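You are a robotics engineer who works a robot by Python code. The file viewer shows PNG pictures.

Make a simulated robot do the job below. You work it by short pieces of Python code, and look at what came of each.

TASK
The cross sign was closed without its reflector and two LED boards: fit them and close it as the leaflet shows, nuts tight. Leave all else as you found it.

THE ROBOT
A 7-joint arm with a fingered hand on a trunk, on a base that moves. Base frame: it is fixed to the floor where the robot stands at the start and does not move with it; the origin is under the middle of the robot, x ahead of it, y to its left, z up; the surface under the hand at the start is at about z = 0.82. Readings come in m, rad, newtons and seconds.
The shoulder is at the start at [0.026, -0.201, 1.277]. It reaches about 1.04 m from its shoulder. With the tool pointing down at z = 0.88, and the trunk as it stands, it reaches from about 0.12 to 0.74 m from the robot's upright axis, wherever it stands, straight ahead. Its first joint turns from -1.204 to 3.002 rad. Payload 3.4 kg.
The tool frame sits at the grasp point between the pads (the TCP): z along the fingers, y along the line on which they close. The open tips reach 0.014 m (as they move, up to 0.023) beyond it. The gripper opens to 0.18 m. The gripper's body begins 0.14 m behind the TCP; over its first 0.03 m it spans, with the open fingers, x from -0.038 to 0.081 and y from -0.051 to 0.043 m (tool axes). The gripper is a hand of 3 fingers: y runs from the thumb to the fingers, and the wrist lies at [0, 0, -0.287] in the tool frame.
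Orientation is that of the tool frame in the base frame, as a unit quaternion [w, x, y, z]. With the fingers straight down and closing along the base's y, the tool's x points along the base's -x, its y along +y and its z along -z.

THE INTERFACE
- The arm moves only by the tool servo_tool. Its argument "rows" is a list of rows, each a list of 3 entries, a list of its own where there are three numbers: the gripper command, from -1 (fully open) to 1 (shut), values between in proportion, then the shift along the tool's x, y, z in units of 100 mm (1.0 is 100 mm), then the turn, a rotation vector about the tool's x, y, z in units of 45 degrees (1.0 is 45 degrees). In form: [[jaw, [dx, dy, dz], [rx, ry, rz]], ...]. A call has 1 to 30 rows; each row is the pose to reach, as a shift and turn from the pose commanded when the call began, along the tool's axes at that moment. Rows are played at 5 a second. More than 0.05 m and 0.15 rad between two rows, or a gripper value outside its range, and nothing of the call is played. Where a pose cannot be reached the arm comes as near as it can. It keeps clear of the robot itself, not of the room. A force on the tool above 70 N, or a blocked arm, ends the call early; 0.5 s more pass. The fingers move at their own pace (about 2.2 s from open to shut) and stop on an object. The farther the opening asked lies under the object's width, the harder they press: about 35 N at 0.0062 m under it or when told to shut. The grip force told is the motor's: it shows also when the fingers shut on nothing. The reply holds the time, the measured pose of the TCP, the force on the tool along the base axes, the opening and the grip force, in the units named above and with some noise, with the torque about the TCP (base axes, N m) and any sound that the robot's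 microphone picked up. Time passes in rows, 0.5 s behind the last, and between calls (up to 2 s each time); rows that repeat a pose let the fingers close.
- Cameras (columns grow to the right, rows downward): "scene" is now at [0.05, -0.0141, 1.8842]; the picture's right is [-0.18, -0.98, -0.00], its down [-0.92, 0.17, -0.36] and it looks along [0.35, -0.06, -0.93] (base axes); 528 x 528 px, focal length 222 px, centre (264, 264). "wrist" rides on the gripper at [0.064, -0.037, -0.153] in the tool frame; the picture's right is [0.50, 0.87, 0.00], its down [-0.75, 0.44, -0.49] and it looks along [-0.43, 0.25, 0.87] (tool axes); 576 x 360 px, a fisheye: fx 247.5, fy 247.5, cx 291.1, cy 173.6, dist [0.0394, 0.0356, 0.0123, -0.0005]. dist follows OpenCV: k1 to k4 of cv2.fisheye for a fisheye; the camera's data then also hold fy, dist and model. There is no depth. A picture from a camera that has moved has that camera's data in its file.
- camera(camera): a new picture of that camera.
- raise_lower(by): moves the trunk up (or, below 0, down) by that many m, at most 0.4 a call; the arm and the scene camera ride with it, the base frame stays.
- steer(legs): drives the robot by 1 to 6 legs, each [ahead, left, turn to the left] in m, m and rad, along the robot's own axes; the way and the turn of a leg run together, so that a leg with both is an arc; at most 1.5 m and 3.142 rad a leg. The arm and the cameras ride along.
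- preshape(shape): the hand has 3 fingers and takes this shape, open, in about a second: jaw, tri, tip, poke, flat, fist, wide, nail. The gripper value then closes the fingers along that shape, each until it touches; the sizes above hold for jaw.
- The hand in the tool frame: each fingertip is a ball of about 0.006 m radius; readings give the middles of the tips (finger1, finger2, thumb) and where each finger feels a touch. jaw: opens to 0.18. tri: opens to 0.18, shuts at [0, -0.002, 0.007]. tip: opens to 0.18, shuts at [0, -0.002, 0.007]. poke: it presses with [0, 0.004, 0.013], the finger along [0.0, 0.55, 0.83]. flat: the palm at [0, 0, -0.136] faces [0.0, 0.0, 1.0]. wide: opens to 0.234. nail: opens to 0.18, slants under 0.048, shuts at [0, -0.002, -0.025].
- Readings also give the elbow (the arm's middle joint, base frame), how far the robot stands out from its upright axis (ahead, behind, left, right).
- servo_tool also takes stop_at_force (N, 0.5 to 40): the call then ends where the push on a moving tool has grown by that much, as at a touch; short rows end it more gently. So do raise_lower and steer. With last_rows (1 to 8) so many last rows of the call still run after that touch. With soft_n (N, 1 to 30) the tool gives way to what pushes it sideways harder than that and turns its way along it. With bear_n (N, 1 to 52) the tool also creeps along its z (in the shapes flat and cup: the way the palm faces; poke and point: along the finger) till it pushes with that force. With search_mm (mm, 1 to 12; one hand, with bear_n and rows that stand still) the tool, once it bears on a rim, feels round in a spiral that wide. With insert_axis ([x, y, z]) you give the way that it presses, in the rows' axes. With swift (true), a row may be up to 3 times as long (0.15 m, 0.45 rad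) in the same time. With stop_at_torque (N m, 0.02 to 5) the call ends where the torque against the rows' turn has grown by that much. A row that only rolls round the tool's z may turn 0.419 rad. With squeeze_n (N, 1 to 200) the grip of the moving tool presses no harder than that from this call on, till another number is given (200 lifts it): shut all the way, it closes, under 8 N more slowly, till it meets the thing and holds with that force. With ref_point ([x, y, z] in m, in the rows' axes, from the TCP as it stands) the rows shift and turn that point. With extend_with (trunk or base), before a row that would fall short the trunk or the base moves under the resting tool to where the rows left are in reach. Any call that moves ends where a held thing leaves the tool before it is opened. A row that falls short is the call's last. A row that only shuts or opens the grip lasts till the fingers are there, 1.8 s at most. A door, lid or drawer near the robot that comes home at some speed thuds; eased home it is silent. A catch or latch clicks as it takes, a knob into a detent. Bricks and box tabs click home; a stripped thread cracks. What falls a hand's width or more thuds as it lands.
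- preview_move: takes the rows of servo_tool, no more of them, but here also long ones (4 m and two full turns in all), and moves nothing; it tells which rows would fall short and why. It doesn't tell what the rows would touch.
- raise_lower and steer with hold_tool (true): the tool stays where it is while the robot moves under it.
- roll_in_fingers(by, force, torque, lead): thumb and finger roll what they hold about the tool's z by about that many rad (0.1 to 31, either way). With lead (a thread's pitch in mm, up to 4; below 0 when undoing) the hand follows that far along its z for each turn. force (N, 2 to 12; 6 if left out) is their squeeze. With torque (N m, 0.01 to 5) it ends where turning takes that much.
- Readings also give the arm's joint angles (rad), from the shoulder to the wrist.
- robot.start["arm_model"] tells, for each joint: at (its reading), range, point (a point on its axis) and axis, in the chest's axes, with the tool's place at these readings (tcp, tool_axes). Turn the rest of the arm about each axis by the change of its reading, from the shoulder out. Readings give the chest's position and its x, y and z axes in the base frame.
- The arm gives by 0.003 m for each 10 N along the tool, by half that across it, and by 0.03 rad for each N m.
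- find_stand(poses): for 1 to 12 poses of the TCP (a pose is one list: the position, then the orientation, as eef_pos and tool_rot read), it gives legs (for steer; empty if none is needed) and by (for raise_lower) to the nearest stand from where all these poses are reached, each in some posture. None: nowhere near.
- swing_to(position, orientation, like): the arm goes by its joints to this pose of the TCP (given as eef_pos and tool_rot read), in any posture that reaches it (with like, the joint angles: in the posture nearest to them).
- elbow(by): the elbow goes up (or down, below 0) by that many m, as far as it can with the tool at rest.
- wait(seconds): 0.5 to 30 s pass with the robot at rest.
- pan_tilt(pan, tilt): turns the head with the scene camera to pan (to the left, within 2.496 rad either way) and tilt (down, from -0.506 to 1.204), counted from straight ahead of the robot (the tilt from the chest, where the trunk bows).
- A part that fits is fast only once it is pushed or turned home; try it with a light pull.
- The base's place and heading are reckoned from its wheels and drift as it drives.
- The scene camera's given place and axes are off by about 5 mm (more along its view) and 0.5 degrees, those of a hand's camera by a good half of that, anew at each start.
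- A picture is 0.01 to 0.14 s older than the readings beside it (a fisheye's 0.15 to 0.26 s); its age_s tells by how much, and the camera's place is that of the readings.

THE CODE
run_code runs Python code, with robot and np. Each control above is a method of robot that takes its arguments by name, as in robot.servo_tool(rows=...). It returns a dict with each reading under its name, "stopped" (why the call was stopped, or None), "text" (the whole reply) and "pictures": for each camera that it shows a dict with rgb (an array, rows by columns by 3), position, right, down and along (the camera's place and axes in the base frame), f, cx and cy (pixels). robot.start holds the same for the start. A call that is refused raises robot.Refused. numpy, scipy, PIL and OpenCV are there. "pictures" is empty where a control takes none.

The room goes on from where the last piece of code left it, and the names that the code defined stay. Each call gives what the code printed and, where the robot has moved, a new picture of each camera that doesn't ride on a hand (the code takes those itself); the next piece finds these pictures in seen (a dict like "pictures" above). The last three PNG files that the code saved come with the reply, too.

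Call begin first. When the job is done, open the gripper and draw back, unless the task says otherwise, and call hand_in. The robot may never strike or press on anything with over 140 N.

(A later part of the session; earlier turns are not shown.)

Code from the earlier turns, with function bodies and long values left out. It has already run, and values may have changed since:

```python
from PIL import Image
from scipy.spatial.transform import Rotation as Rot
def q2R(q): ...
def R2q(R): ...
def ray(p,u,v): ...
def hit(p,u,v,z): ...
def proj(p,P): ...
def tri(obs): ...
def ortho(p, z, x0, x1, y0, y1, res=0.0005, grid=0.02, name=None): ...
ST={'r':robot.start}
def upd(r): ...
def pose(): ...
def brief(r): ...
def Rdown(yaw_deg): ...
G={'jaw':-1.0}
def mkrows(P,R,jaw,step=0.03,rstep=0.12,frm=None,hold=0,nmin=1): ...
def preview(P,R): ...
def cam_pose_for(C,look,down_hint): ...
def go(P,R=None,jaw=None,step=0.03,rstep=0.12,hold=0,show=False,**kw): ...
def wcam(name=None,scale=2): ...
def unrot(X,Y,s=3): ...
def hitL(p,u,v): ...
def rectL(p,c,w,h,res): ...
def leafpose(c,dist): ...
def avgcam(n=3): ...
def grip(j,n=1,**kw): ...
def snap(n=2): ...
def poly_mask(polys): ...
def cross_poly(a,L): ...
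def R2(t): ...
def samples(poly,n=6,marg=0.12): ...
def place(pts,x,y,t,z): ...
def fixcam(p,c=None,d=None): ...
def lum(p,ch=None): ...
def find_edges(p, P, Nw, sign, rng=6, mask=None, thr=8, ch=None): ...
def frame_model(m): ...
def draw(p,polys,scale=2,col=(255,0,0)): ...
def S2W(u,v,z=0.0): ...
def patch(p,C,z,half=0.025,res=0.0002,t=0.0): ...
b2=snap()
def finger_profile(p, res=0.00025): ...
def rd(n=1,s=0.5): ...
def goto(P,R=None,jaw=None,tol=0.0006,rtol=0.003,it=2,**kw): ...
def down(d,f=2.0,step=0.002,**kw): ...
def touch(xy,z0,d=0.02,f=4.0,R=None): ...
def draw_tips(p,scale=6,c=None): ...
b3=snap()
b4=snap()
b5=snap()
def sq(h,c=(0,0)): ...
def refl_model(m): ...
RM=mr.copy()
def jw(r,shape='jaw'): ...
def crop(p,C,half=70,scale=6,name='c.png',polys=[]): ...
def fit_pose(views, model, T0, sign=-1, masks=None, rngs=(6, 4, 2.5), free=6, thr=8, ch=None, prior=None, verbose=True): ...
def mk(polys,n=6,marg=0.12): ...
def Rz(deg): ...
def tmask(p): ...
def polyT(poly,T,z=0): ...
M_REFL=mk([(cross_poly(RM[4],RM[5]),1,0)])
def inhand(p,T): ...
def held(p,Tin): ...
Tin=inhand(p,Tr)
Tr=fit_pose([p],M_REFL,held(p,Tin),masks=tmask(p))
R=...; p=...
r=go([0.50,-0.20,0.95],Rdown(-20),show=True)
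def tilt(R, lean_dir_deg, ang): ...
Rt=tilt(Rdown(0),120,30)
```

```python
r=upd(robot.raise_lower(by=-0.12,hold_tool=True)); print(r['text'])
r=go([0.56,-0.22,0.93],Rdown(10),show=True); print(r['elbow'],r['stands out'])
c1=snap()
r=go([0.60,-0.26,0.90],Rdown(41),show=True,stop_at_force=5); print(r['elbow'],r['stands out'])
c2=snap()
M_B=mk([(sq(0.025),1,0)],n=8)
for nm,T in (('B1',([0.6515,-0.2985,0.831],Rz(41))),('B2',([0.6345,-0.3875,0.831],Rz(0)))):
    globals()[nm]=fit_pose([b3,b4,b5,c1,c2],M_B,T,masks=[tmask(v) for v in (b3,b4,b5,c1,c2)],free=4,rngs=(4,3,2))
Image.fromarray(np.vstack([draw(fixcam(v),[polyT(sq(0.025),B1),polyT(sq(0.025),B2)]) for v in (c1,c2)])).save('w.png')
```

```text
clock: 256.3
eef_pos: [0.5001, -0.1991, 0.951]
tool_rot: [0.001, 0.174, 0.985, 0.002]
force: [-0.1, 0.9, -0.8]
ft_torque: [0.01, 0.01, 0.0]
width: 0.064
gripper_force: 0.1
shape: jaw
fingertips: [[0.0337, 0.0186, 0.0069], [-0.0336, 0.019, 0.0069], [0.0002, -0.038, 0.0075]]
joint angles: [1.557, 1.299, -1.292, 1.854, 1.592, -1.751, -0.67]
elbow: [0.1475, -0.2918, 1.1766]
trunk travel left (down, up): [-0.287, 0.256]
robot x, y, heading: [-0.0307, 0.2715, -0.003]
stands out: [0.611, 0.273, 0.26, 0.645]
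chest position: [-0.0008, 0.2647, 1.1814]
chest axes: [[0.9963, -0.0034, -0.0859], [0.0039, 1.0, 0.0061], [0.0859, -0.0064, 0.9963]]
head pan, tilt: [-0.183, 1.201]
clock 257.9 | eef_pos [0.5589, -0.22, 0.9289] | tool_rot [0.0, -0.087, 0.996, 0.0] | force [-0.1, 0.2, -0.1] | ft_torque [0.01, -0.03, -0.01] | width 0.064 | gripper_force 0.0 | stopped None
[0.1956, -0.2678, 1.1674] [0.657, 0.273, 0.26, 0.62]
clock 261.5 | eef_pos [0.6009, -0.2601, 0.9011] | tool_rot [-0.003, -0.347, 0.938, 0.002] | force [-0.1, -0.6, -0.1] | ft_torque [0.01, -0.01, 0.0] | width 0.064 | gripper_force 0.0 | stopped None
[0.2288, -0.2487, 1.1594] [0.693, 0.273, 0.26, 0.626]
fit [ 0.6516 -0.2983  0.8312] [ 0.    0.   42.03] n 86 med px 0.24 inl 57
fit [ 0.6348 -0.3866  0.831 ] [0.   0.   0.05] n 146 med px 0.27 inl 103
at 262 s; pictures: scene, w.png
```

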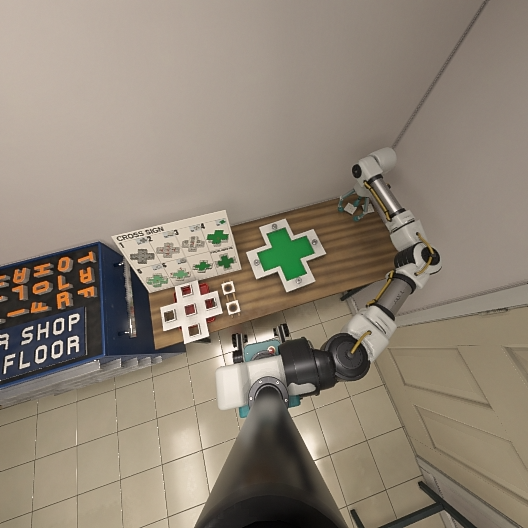

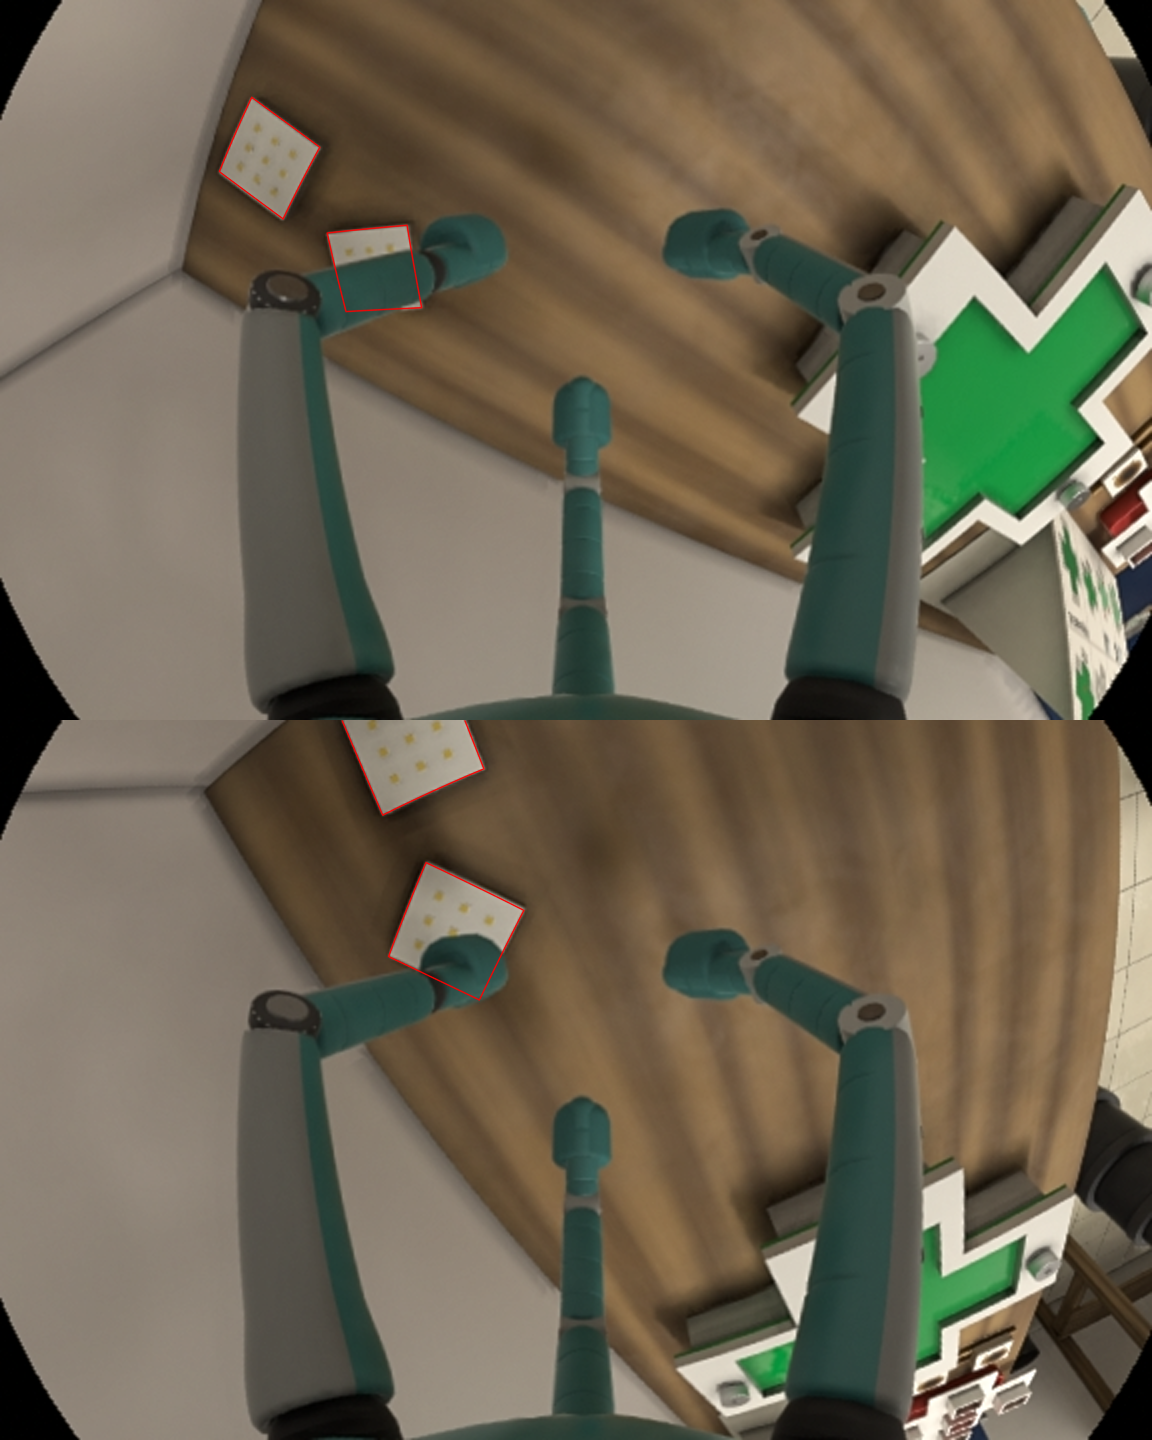

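```python
R=Rdown(42); c=B1[0]+R@np.array([0,-0.008,0])
go([c[0],c[1],0.87],R,jaw=jw(0.042),stop_at_force=4,show=True); goto([c[0],c[1],0.852],R); print(brief(ST['r']),ST['r']['stands out'])
r=down(0.022,3.5,0.001); print(brief(r))
p=snap(); Tb=fit_pose([p],M_B,B1,masks=tmask(p),free=4,rngs=(4,3,2)); print(inhand(p,Tb)[0],p['tips'])
crop(p,Tb[0],polys=[polyT(sq(0.025),Tb)])
```

```text
clock 266.3 | eef_pos [0.6579, -0.3074, 0.8729] | tool_rot [0.001, -0.359, 0.933, -0.001] | force [-0.7, -0.7, -0.1] | ft_torque [0.04, -0.03, 0.01] | width 0.0713 | gripper_force 0.1 | stopped None
clock 271.5 | eef_pos [0.6589, -0.3039, 0.85335] | tool_rot [0.0019998980078023373, -0.35998164140442057, 0.9329524206397901, 0.0029998470117035053] | force [-0.55, -0.4, 0.2] | ft_torque [0.005, 0.01, -0.02] | width 0.0713 | gripper_force 0.0 | stopped None [0.751, 0.273, 0.26, 0.67]
clock 276.6 | eef_pos [0.6567, -0.304, 0.8343] | tool_rot [0.001, -0.36, 0.933, 0.003] | force [0.4, 0.0, 1.2] | ft_torque [0.01, 0.08, 0.0] | width 0.0716 | gripper_force 0.0 | stopped stopped in row 22: the force on the tool changed by as much as was asked; the commanded pose now lies on the row's line, as far along as the tool got
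fit [ 0.6517 -0.2988  0.8337] [ 0.    0.   42.07] n 30 med px 0.04 inl 30
[0.0002 0.0074 0.0005] [[ 0.0373  0.0207  0.007 ]
 [-0.0358  0.0207  0.0065]
 [-0.0008 -0.0432  0.0071]]
at 277 s; pictures: scene, c.png
```

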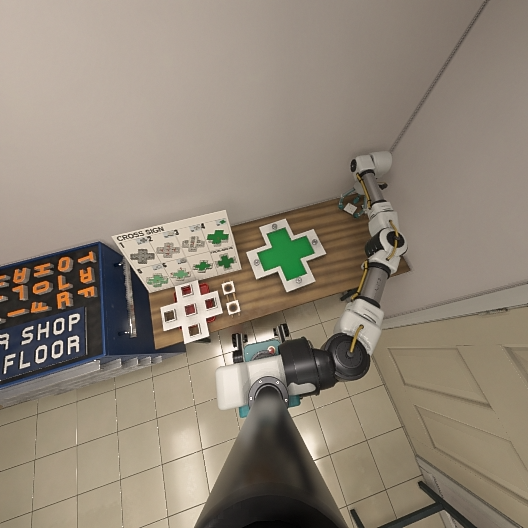

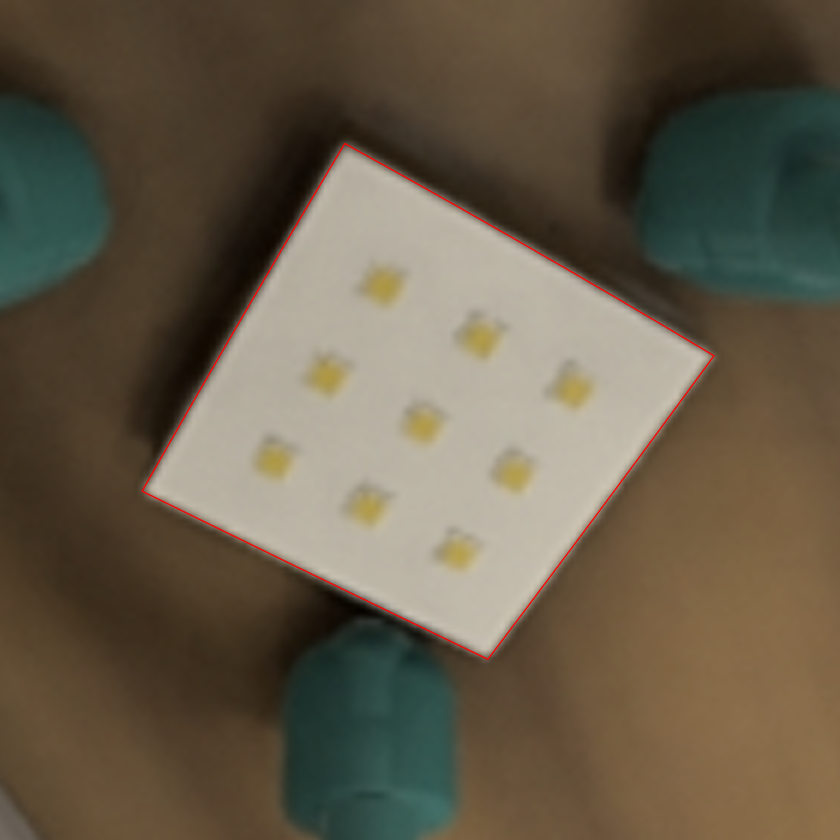

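```python
def rel(d,rot=None,n=1,hold=0,**kw):
    # move by d (base axes) from the commanded pose
    p,R=pose(); v=R.T@np.asarray(d,float); w=np.zeros(3) if rot is None else R.T@np.asarray(rot,float)
    rows=[[G['jaw'],(v*i/n*10).tolist(),(w*i/n/(np.pi/4)).tolist()] for i in range(1,n+1)]
    return upd(robot.servo_tool(rows=rows+[rows[-1]]*hold,**kw))
rel([0,0,0.0012])
r=grip(1.0,4,squeeze_n=8); print(brief(r),r['fingertips'],r.get('touch'))
r=rel([-0.003,0.002,0.02],n=5); p=snap(); print(brief(ST['r']),ST['r'].get('touch'))
Tb=fit_pose([p],M_B,(Tb[0]+[-0.003,0.002,0.02],Tb[1]),masks=tmask(p),free=4,rngs=(5,3,2)); Tin=inhand(p,Tb); print(Tin[0])
crop(p,Tb[0],polys=[polyT(sq(0.025),Tb)])
```

```text
clock 280.2 | eef_pos [0.6564, -0.3037, 0.8362] | tool_rot [0.002, -0.36, 0.933, 0.003] | force [0.1, -0.6, 0.2] | ft_torque [-0.03, 0.0, -0.02] | width 0.0444 | gripper_force 7.6 | stopped None [[0.0289, 0.0159, 0.0067], [-0.03, 0.0171, 0.007], [0.0007, -0.0205, 0.0064]] [[0.0247, 0.0156, 0.0058], [-0.0265, 0.0173, 0.0072], [0.0006, -0.0172, 0.0059]]
clock 282.3 | eef_pos [0.652, -0.3016, 0.856] | tool_rot [0.002, -0.36, 0.933, 0.003] | force [0.7, -0.2, 0.3] | ft_torque [0.02, -0.02, -0.03] | width 0.0444 | gripper_force 8.1 | stopped None [[0.0252, 0.0155, 0.0068], [-0.0251, 0.0171, 0.0069], [0.0, -0.0171, 0.006]]
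fit [ 0.6472 -0.2936  0.8523] [ 0.    0.   43.04] n 20 med px 0.10 inl 18
[-0.0018  0.0091  0.0038]
at 282 s; pictures: scene, c.png
```

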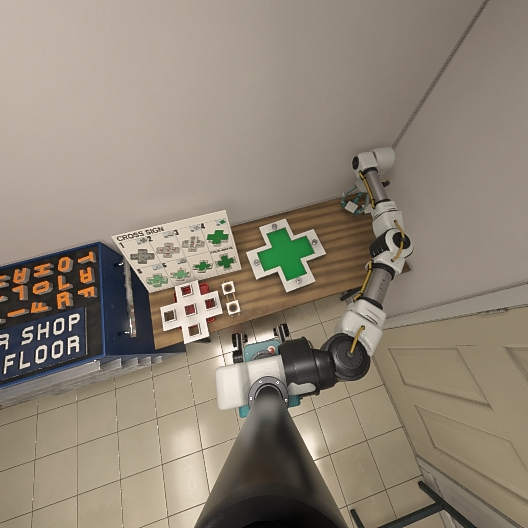

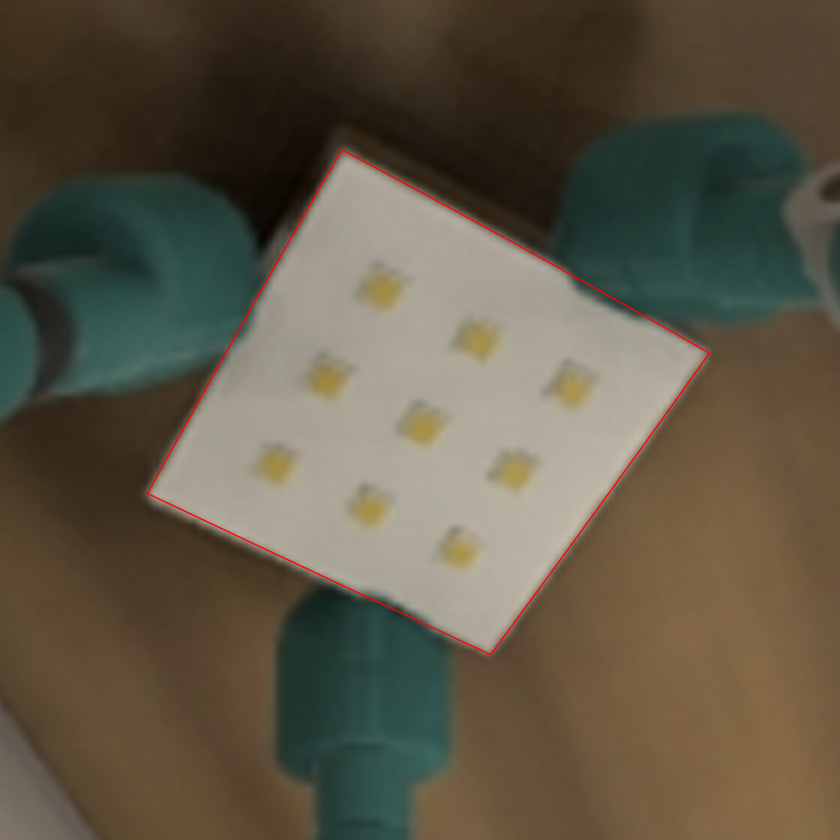

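```python
go([0.635,-0.26,0.885],Rdown(35),step=0.02)
r=go([0.625,-0.125,0.885],Rdown(10),step=0.02,show=True); print(r['stands out'])
go([0.625,-0.125,0.845],Rdown(10),step=0.01,stop_at_force=3,show=True)
r=down(0.016,2.5,0.001); print(brief(r))
p=snap(); Tb=fit_pose([p],M_B,held(p,Tin),masks=tmask(p),free=4,rngs=(5,3,2))
if r['stopped']:
    grip(jw(0.042),3); rel([0,0,0.03],n=5); rel([-0.02,-0.02,0.03],n=2)
    p=snap(); B1=fit_pose([p],M_B,Tb,masks=tmask(p),free=4,rngs=(5,3,2))
    Image.fromarray(draw(fixcam(p),[polyT(sq(0.025),B1)])).save('w.png')
```

```text
clock 286.1 | eef_pos [0.6259, -0.1243, 0.8867] | tool_rot [-0.001, -0.086, 0.996, 0.001] | force [-0.3, 0.2, -0.2] | ft_torque [-0.02, 0.01, 0.0] | width 0.044 | gripper_force 7.4 | stopped None
[0.723, 0.273, 0.26, 0.57]
clock 289.2 | eef_pos [0.6251, -0.1269, 0.8441] | tool_rot [0.002, -0.085, 0.996, 0.002] | force [0.7, 0.4, -0.3] | ft_torque [0.01, -0.03, -0.01] | width 0.0435 | gripper_force 8.2 | stopped None
clock 292.1 | eef_pos [0.6254, -0.1272, 0.8355] | tool_rot [0.002, -0.086, 0.996, 0.002] | force [0.7, 0.3, -0.5] | ft_torque [0.03, 0.04, -0.03] | width 0.0436 | gripper_force 7.9 | stopped stopped in row 12: the force on the tool changed by as much as was asked; the commanded pose now lies on the row's line, as far along as the tool got
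fit [ 0.6232 -0.1179  0.8325] [-0.26  0.11 10.45] n 20 med px 0.02 inl 20
fit [ 0.6225 -0.1187  0.8343] [-0.26  0.11 10.73] n 32 med px 0.02 inl 32
at 297 s; pictures: scene, w.png
```

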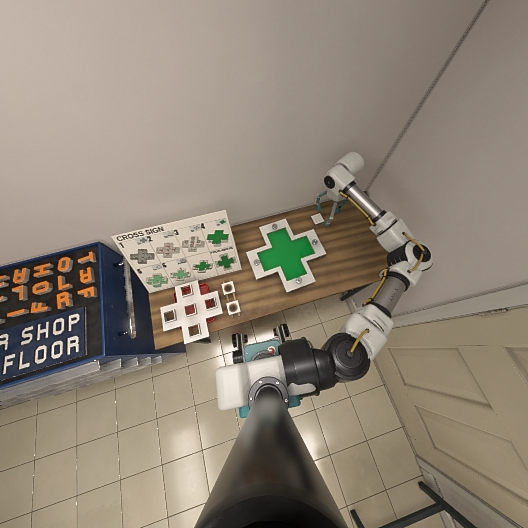

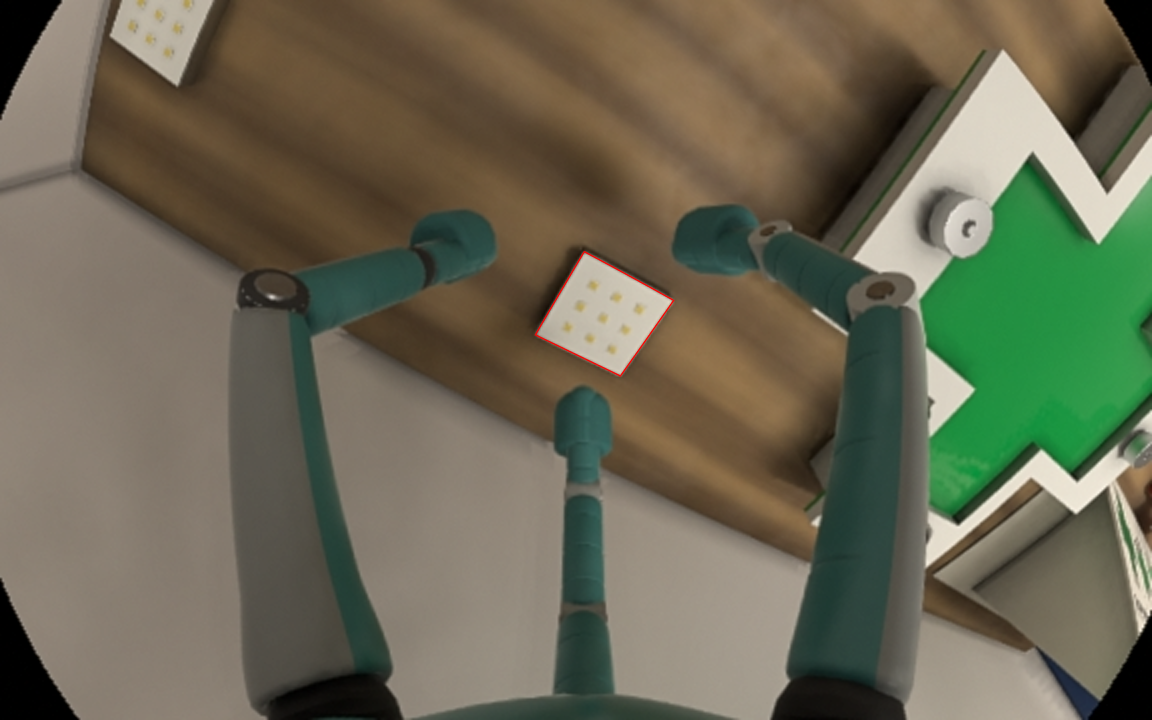

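```python
Rt=tilt(Rdown(5),95,24)
tipmid=np.array([0,0.0042,0.007])
Pc=np.array([0.6348,-0.380,0.8315+0.006])-Rt@tipmid
print(Pc,Pc-0.287*Rt[:,2])
go([0.60,-0.24,0.90],Rdown(5),jaw=0.95)
r=go([0.615,-0.31,0.885],Rt,show=True,stop_at_force=4); print(r['stands out'],r['elbow'])
print(preview(Pc,Rt))
r=go(Pc+[0,0.0,0.018],Rt,show=True,stop_at_force=3,step=0.01); print(r['stands out'],r['elbow'],r['fingertips'])
p=snap(); Image.fromarray(draw(fixcam(p),[polyT(sq(0.025),B2)])).save('w.png')
```

```text
[ 0.6349 -0.381   0.8456] [ 0.6247 -0.2647  1.1078]
clock 302.2 | eef_pos [0.614, -0.3095, 0.8846] | tool_rot [0.01, -0.039, 0.977, -0.21] | force [0.5, -0.7, 0.4] | ft_torque [-0.01, 0.0, 0.02] | width 0.0058 | gripper_force 0.0 | stopped None
[0.701, 0.273, 0.26, 0.613] [0.2379, -0.2426, 1.1435]
every row is in reach
fingertips at the last pose, as now bent (base frame): [[0.627, -0.382, 0.839], [0.642, -0.38, 0.839], [0.636, -0.393, 0.844]]
clock 305.8 | eef_pos [0.6355, -0.3813, 0.8652] | tool_rot [0.008, -0.043, 0.977, -0.207] | force [0.0, -0.2, -0.1] | ft_torque [0.0, 0.0, -0.03] | width 0.0058 | gripper_force 0.1 | stopped None
[0.722, 0.273, 0.26, 0.687] [0.2547, -0.2284, 1.1342] [[0.008, 0.0032, 0.0067], [-0.0074, 0.0042, 0.0076], [-0.0001, -0.009, 0.0074]]
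at 306 s; pictures: scene, w.png
```

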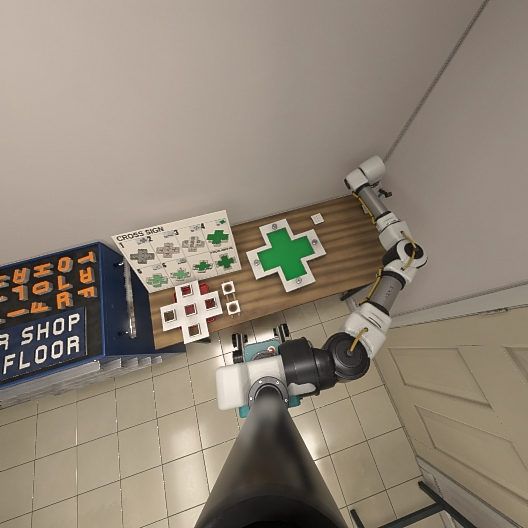

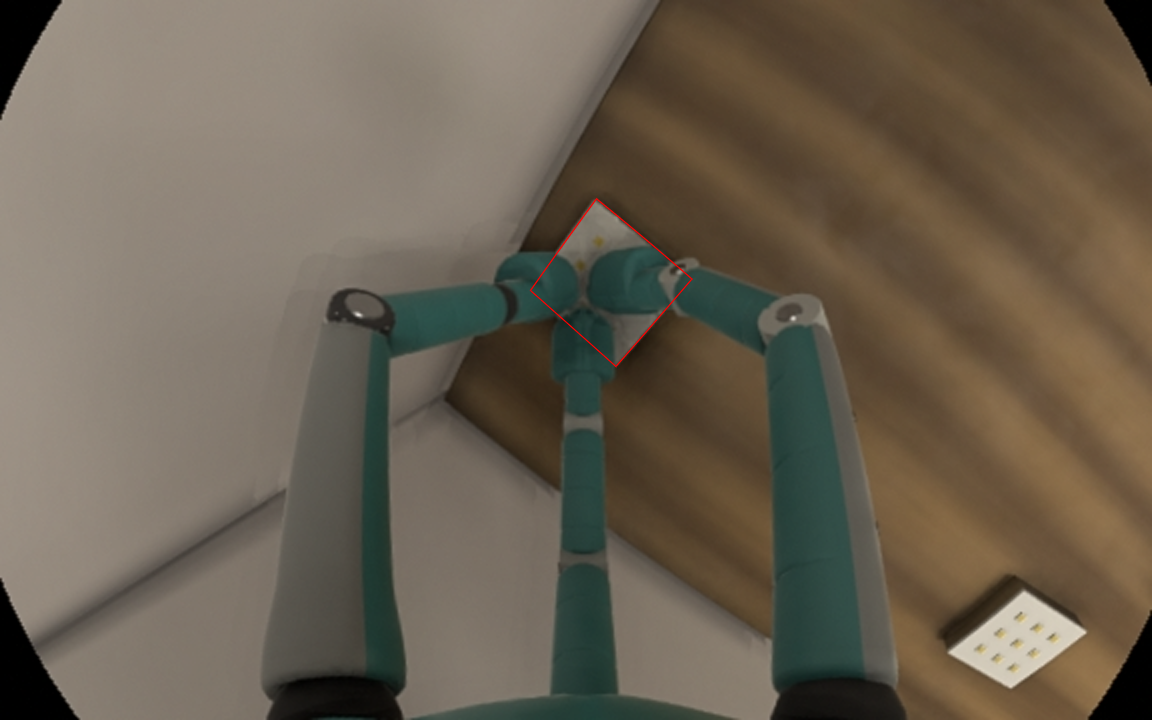

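```python
r=down(0.024,4.0,0.001); print(brief(r),r.get('touch')); r=rd(2); print(brief(r))
if r['force'][2]<3: r=rel([0,0,-(3.8-r['force'][2])*0.0003]); r=rd(2); print(brief(r),r.get('touch'))
r=rel([-0.004,0.04,0],n=10); print(brief(r),r.get('touch')); p=snap(); print(brief(ST['r']))
Image.fromarray(draw(fixcam(p),[polyT(sq(0.025),(B2[0]+[-0.004,0.04,0],B2[1]))])).save('w.png')
```

```text
clock 311.2 | eef_pos [0.6342, -0.383, 0.8483] | tool_rot [0.009, -0.044, 0.977, -0.209] | force [-1.0, 0.4, 3.2] | ft_torque [-0.01, 0.01, 0.04] | width 0.0059 | gripper_force 0.0 | stopped stopped in row 22: the force on the tool changed by as much as was asked; the commanded pose now lies on the row's line, as far along as the tool got [[0.0051, 0.0067, 0.0135], [-0.0045, 0.0072, 0.0139], None]
clock 312.2 | eef_pos [0.63405, -0.38305, 0.8486] | tool_rot [0.008998978673877476, -0.04399500685006767, 0.9768891293753669, -0.2089762825378215] | force [-0.8, -0.6, 4.0] | ft_torque [-0.02, 0.0, 0.01] | width 0.0052 | gripper_force 0.0 | stopped None
clock 314.6 | eef_pos [0.6312, -0.341, 0.8475] | tool_rot [0.009, -0.044, 0.977, -0.209] | force [-0.2, -0.5, 0.7] | ft_torque [0.0, 0.0, 0.01] | width 0.0064 | gripper_force 0.1 | stopped None None
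clock 315.1 | eef_pos [0.6312, -0.3412, 0.8475] | tool_rot [0.009, -0.043, 0.977, -0.207] | force [0.2, 0.3, -0.1] | ft_torque [0.0, -0.02, 0.02] | width 0.0062 | gripper_force 0.1 | stopped None
at 315 s; pictures: scene, w.png
```

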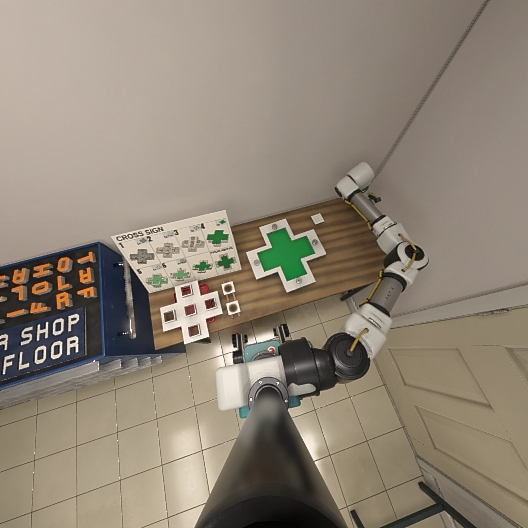

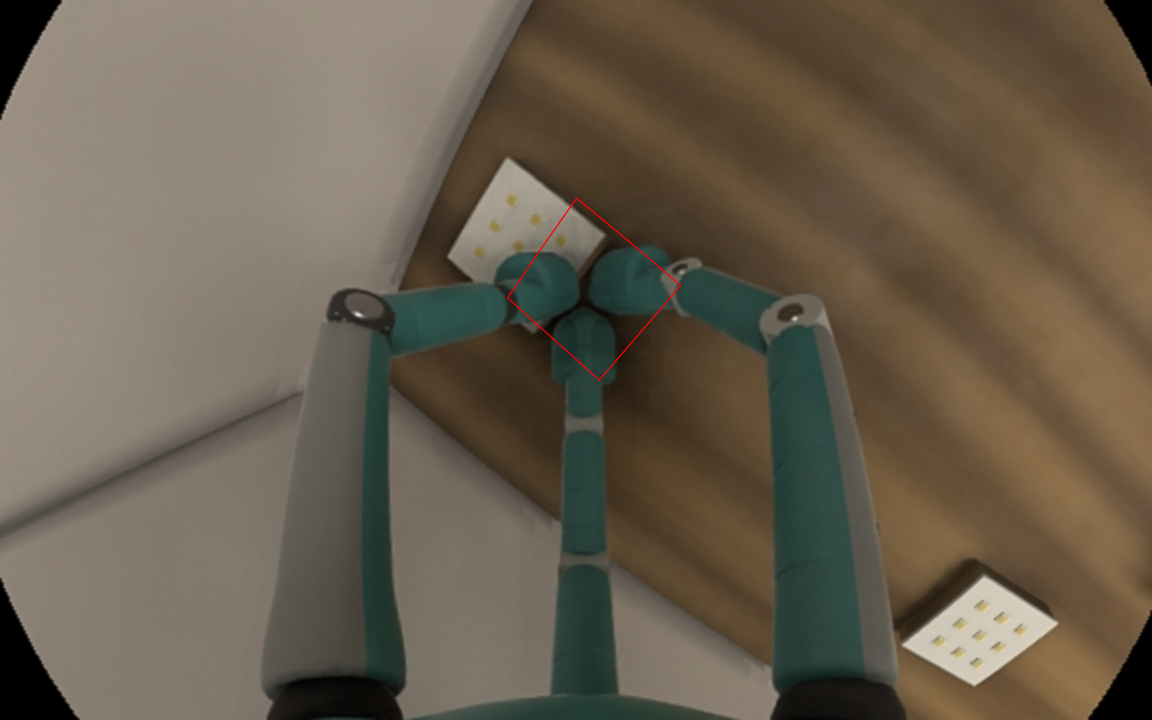

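```python
rel([0,0.015,0.03],n=4); p=snap()
B2=fit_pose([p],M_B,(B2[0]+[-0.001,0.012,0.001],B2[1]),masks=tmask(p),free=3,rngs=(8,4,2))
Image.fromarray(draw(fixcam(p),[polyT(sq(0.025),B2)])).save('w.png')
obs=[(b2,1060/3,960/3),(c2,60/2,76/2),(c1,60/2,345/2),(b4,492/2,690/2)]
A=[];bb=[]
for v,u,w in obs:
    q=fixcam(v); d=ray(q,u,w)[:2]; d/=np.linalg.norm(d); n=np.array([-d[1],d[0]]); A.append(n); bb.append(n@q['position'][:2])
X=np.linalg.lstsq(np.array(A),np.array(bb),rcond=None)[0]; print('corner',X,np.array(A)@X-bb)
for v,u,w in [(b2,1032/3,827/3),(c2,206/2,70/2),(b4,497/2,605/2)]: print(hit(fixcam(v),u,w,0.821))
print(hit(fixcam(b4),217/2,118/2,0.821))
```

```text
fit [ 0.6336 -0.3795  0.832 ] [0.   0.   0.29] n 23 med px 0.09 inl 23
corner [ 0.7465 -0.4157] [-0.0012  0.0029  0.0007 -0.0025]
[ 0.7469 -0.4165  0.821 ]
[ 0.7457 -0.4181  0.821 ]
[ 0.7447 -0.4185  0.821 ]
[ 0.2834 -0.4669  0.821 ]
at 317 s; pictures: scene, w.png
```

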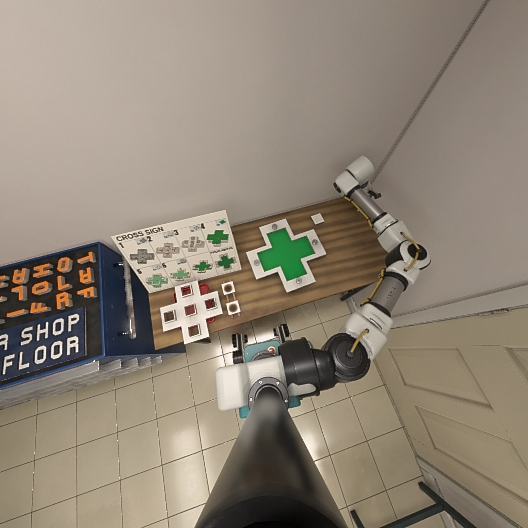

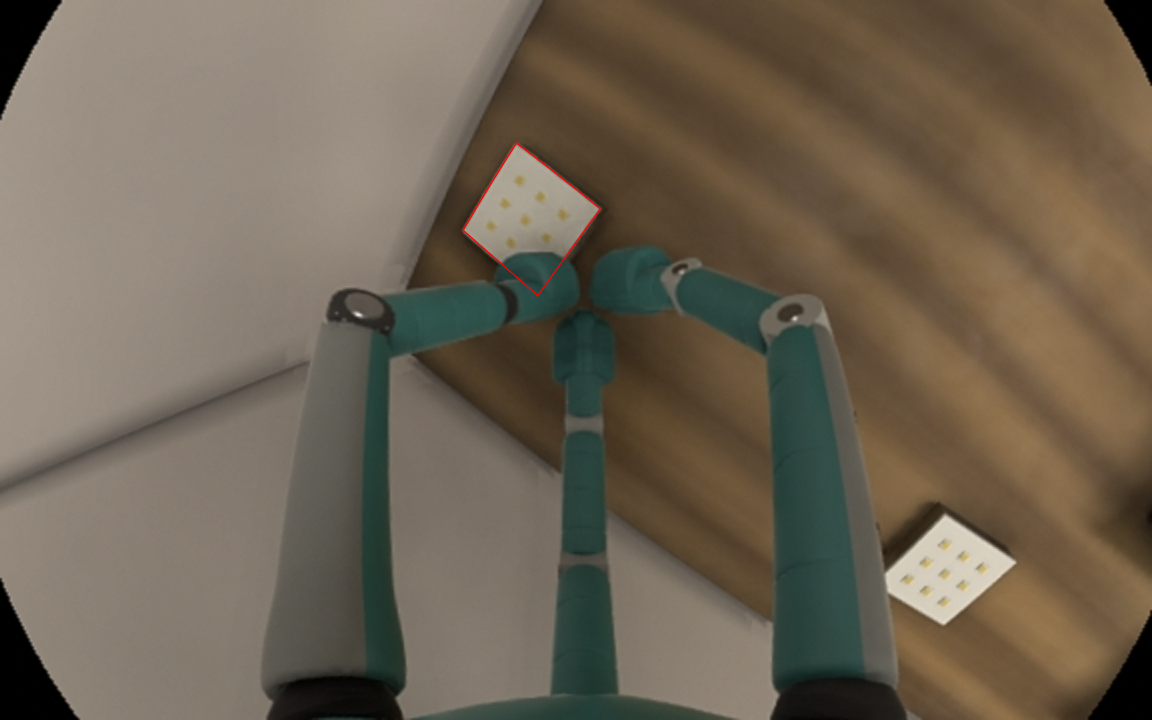

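```python
Rt=tilt(Rdown(5),95,27)
Pc=np.array([0.6336,-0.3795,0.833+0.006])-Rt@tipmid
go(Pc+[0,0.02,0.02],Rt); r=go(Pc+[0,0.0,0.007],Rt,show=True,stop_at_force=3,step=0.01); print(r['stands out'])
r=down(0.012,3.5,0.001); print(brief(r),r.get('touch'))
for k in range(2):
    r=rel([-0.001,0.008,0],n=8,bear_n=4); print(brief(r),r.get('touch'))
p=snap(); print(brief(ST['r']))
crop(p,B2[0],polys=[polyT(sq(0.025),(B2[0]+[-0.002,0.016,0],B2[1]))])
```

```text
clock 319.4 | eef_pos [0.637, -0.3789, 0.8534] | tool_rot [0.011, -0.041, 0.971, -0.237] | force [-1.0, 0.0, 0.6] | ft_torque [0.0, -0.01, 0.01] | width 0.0062 | gripper_force 0.0 | stopped None
[0.722, 0.273, 0.26, 0.679]
clock 321.7 | eef_pos [0.6358, -0.3804, 0.8461] | tool_rot [0.011, -0.041, 0.971, -0.237] | force [-0.4, -0.3, 1.3] | ft_torque [0.01, 0.02, 0.0] | width 0.0061 | gripper_force 0.1 | stopped stopped in row 9: the force on the tool changed by as much as was asked; the commanded pose now lies on the row's line, as far along as the tool got [[0.0053, 0.0075, 0.0145], None, None]
clock 324.0 | eef_pos [0.6349, -0.3752, 0.8467] | tool_rot [0.013, -0.041, 0.97, -0.237] | force [0.7, -1.7, 6.7] | ft_torque [-0.06, -0.04, -0.04] | width 0.0052 | gripper_force 0.2 | stopped None [[0.0053, 0.0061, 0.0134], [-0.0046, 0.0057, 0.0135], None]
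clock 326.1 | eef_pos [0.6343, -0.3669, 0.8477] | tool_rot [0.012, -0.041, 0.97, -0.238] | force [-0.6, -3.6, 7.1] | ft_torque [-0.07, 0.02, -0.01] | width 0.0064 | gripper_force 0.0 | stopped None [[0.0051, 0.0081, 0.0136], [-0.005, 0.0074, 0.0142], None]
clock 326.6 | eef_pos [0.6343, -0.3668, 0.8473] | tool_rot [0.012, -0.041, 0.97, -0.238] | force [0.2, -2.0, 7.7] | ft_torque [-0.05, 0.0, -0.01] | width 0.0063 | gripper_force 0.0 | stopped None
at 327 s; pictures: scene, c.png
```

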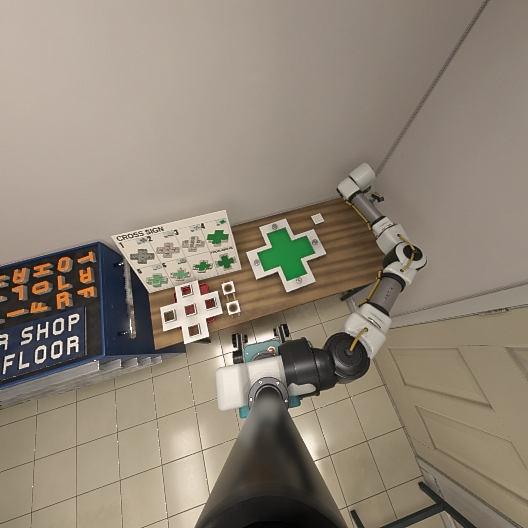

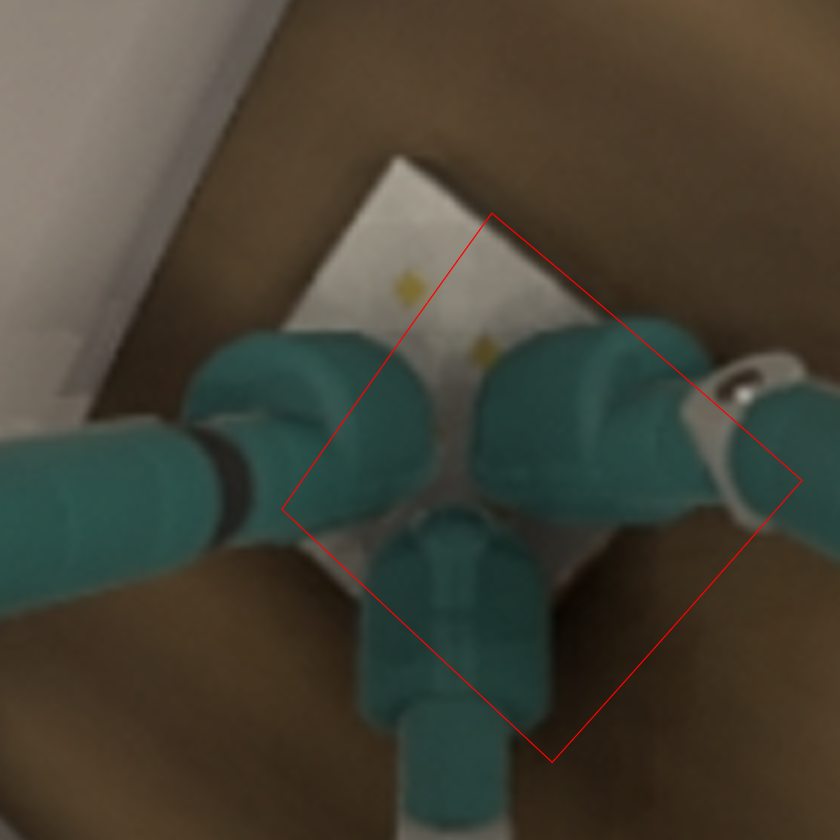

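```python
rel([0,0.0,0.012],n=4); rel([-0.01,0.04,0.04],n=3); p=snap()
B2=fit_pose([p],M_B,B2,masks=tmask(p),free=3,rngs=(8,4,2))
go([0.58,-0.27,0.92],tilt(Rdown(5),95,35))
r=upd(robot.preshape(shape='poke')); r=rd(3); print(r['width'],r['fingertips'],r['shape'])
p=snap(); Image.fromarray(draw(fixcam(p),[polyT(sq(0.025),B2)])).save('w.png')
r=grip(-1,3); print(r['width'],r['fingertips'])
```

```text
fit [ 0.634  -0.3784  0.832 ] [0.  0.  0.4] n 21 med px 0.08 inl 21
0.0 [[0.0148, 0.0083, -0.0466], [-0.0133, 0.0087, -0.0464], [0.0005, -0.0001, 0.008]] poke
0.0 [[0.0148, 0.0083, -0.0466], [-0.0133, 0.0087, -0.0464], [0.0005, -0.0001, 0.008]]
at 335 s; pictures: scene, w.png
```

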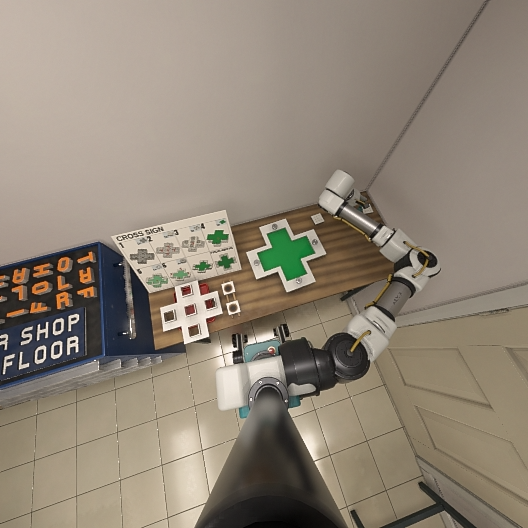

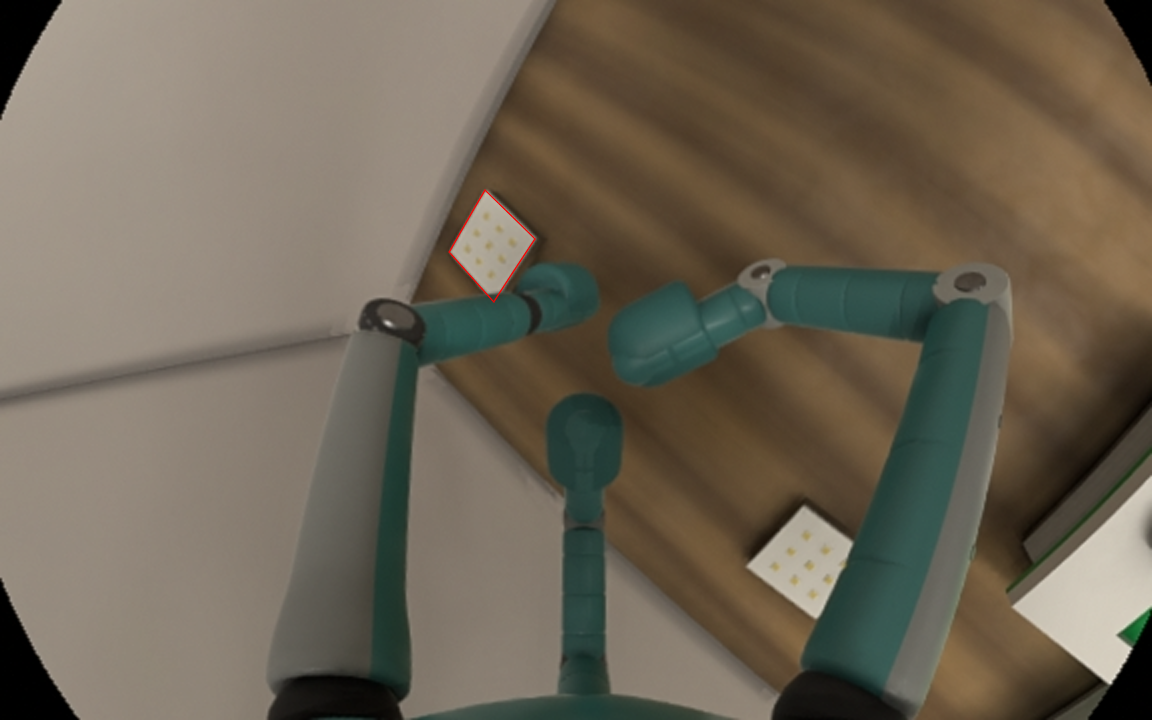

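```python
Rt=tilt(Rdown(3),93,35); tb=np.array([0.0,0.0,0.008])
def ballpose(x,y,z): return np.array([x,y,z])-Rt@tb
print(preview(ballpose(0.634,-0.411,0.83),Rt))
go(ballpose(0.63,-0.37,0.87),Rt,stop_at_force=3,show=True)
go(ballpose(0.634,-0.40,0.85),Rt,stop_at_force=3,step=0.005,show=True)
p=snap(); print(ST['r']['stands out'])
Tb=fit_pose([p],M_B,B2,masks=tmask(p),free=3,rngs=(6,4,2))
ball=p['tcp']+p['R']@tb; print(ball)
wall=np.array([[0.7465,-0.416,0.821],[0.2834,-0.4669,0.821]])
crop(p,ball,polys=[polyT(sq(0.025),Tb),wall])
```

```text
every row is in reach
fingertips at the last pose, as now bent (base frame): [[0.618, -0.373, 0.871], [0.645, -0.372, 0.871], [0.633, -0.41, 0.831]]
clock 340.2 | eef_pos [0.628, -0.3642, 0.8756] | tool_rot [0.006, -0.027, 0.953, -0.301] | force [0.4, -0.7, 1.2] | ft_torque [0.01, -0.04, 0.0] | width 0.0 | gripper_force 0.0 | stopped None
clock 342.4 | eef_pos [0.6356, -0.396, 0.858] | tool_rot [0.008, -0.022, 0.953, -0.301] | force [0.5, 1.0, -0.4] | ft_torque [-0.04, 0.02, 0.02] | width 0.0 | gripper_force 0.0 | stopped None
[0.75, 0.273, 0.26, 0.679]
fit [ 0.634 -0.378  0.832] [0.   0.   0.94] n 17 med px 0.25 inl 14
[ 0.6356 -0.4005  0.8512]
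at 343 s; pictures: scene, c.png
```

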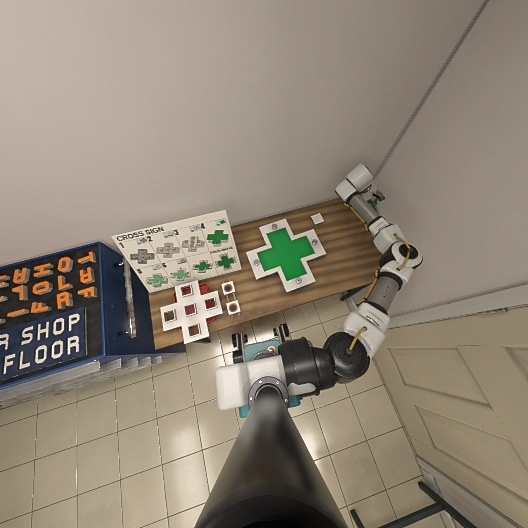

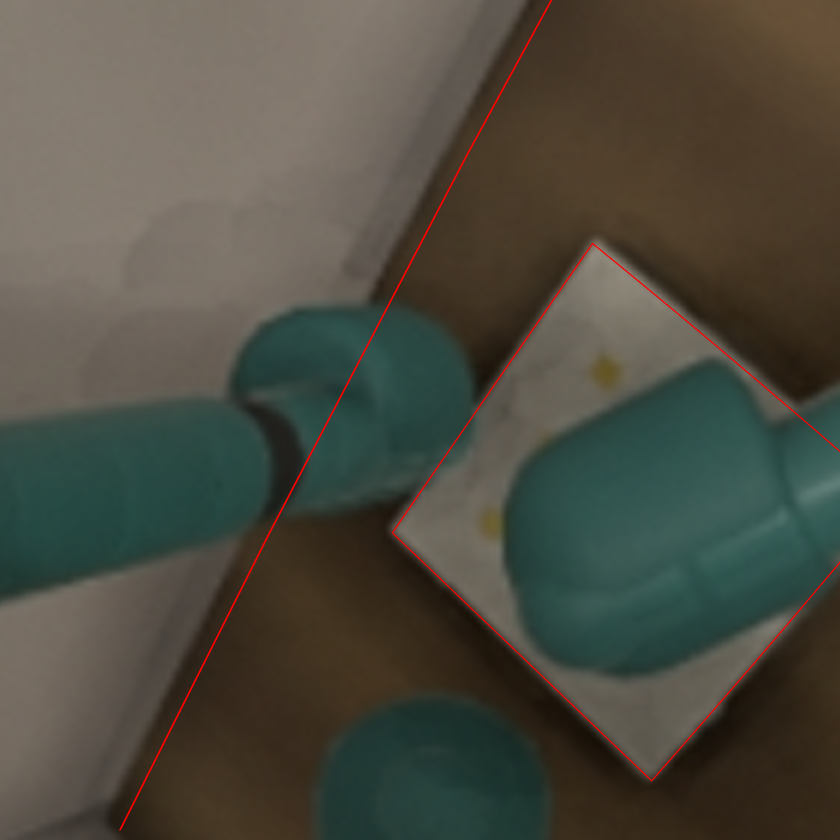

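```python
r=rel([-0.0015,-0.0095,-0.008],n=8,stop_at_force=2.5); print(brief(r),r['stands out'])
if not r['stopped']:
    r=rel([0,0,-0.0125],n=10,stop_at_force=2.5); print(brief(r),r.get('touch'),pose()[0]+pose()[1]@tb)
    if not r['stopped']:
        r=rel([0,0.03,0],n=10,stop_at_force=5); print(brief(r),r.get('touch'),pose()[0]+pose()[1]@tb)
p=snap(); ball=p['tcp']+p['R']@tb
Tb=fit_pose([p],M_B,([0.634,max(ball[1]+0.031,-0.378),0.832],B2[1]),masks=tmask(p),free=3,rngs=(8,4,2))
crop(p,ball,polys=[polyT(sq(0.025),Tb),wall])
```

```text
clock 345.0 | eef_pos [0.6334, -0.404, 0.8515] | tool_rot [0.007, -0.021, 0.954, -0.301] | force [0.7, -0.5, 0.0] | ft_torque [-0.01, 0.0, -0.02] | width 0.0 | gripper_force 0.0 | stopped None [0.748, 0.273, 0.26, 0.688]
clock 347.5 | eef_pos [0.6351, -0.406, 0.8373] | tool_rot [0.007, -0.021, 0.954, -0.301] | force [-0.3, 0.0, -0.3] | ft_torque [0.03, 0.01, 0.02] | width 0.0 | gripper_force 0.0 | stopped None None [ 0.6353 -0.4106  0.8307]
clock 350.2 | eef_pos [0.6342, -0.3755, 0.838] | tool_rot [0.007, -0.021, 0.954, -0.301] | force [0.2, -0.5, -0.2] | ft_torque [0.03, -0.01, 0.04] | width 0.0 | gripper_force 0.0 | stopped None None [ 0.6344 -0.3801  0.8314]
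fit [ 0.6342 -0.3492  0.832 ] [ 0.    0.   -0.03] n 19 med px 0.18 inl 18
at 351 s; pictures: scene, c.png
```

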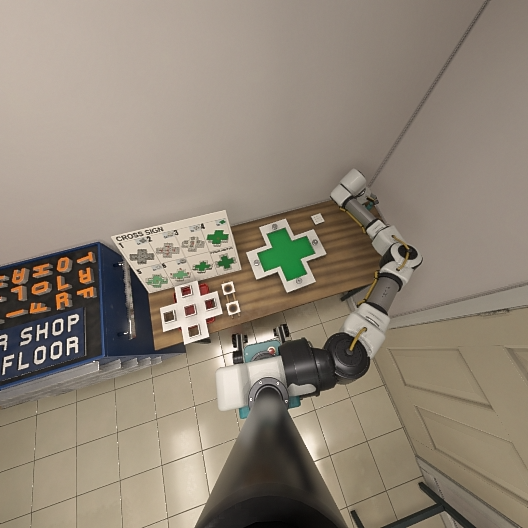

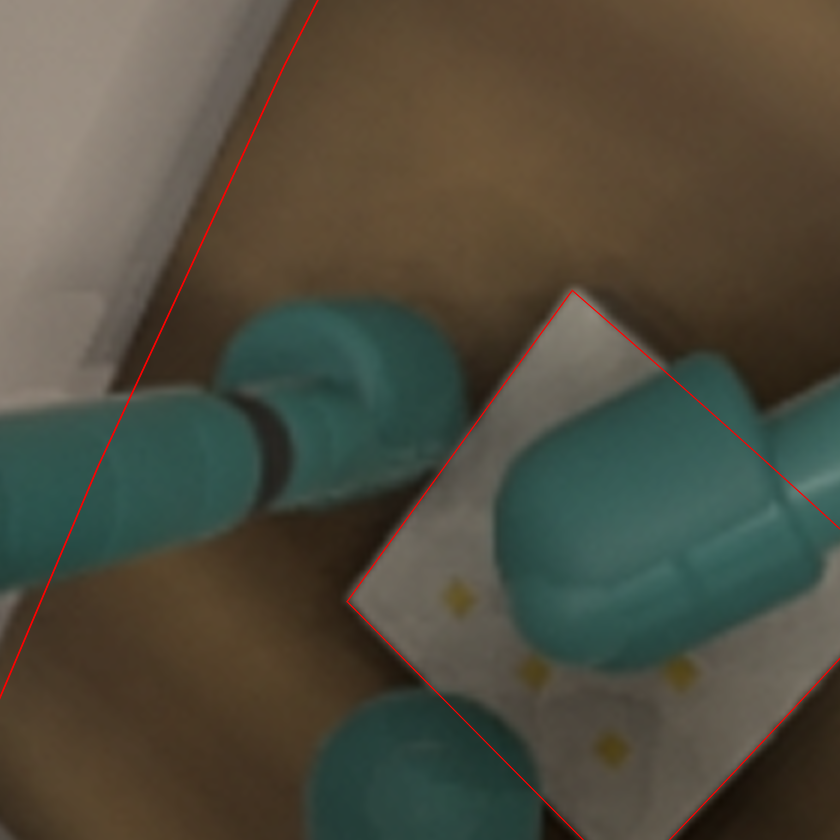

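```python
for k in range(4):
    ball=pose()[0]+pose()[1]@tb
    d=Tb[0]-ball; ex=d[0]
    r=rel([float(np.clip(ex*1.5,-0.008,0.008)),0.027,0.8305-ball[2]],n=8,stop_at_force=5)
    p=snap(); ball=p['tcp']+p['R']@tb
    Tb=fit_pose([p],M_B,([Tb[0][0],ball[1]+0.031,0.832],Tb[1]),masks=tmask(p),free=3,rngs=(8,4,2)); print(ball,r['force'],r['stopped'])
    if r['stopped']: break
rel([0,-0.006,0.0],n=2); rel([0,0,0.04],n=4); rel([-0.02,0,0.04],n=2)
go([0.60,-0.22,0.92],Rdown(5)); upd(robot.preshape(shape='jaw')); grip(-1,3)
p=snap(); B2=fit_pose([p],M_B,Tb,masks=tmask(p),free=3,rngs=(6,4,2))
Image.fromarray(draw(fixcam(p),[polyT(sq(0.025),B2),polyT(sq(0.025),B1)])).save('w.png')
```

```text
fit [ 0.6356 -0.3211  0.832 ] [ 0.    0.   -0.96] n 16 med px 0.08 inl 11
[ 0.634  -0.3525  0.8286] [0.3, 0.0, 0.5] None
fit [ 0.6357 -0.2939  0.832 ] [0.   0.   0.96] n 19 med px 0.21 inl 19
[ 0.6367 -0.3255  0.832 ] [-0.5, 0.5, -0.9] None
fit [ 0.6355 -0.2678  0.832 ] [ 0.    0.   -0.85] n 17 med px 0.10 inl 16
[ 0.6366 -0.3003  0.8301] [0.1, -0.2, -0.2] None
fit [ 0.6338 -0.2407  0.832 ] [ 0.    0.   -4.32] n 19 med px 0.06 inl 19
[ 0.6314 -0.2714  0.8306] [0.7, 0.1, 0.8] None
fit [ 0.6341 -0.2403  0.832 ] [ 0.    0.   -4.19] n 32 med px 0.13 inl 32
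at 368 s; pictures: scene, w.png
```

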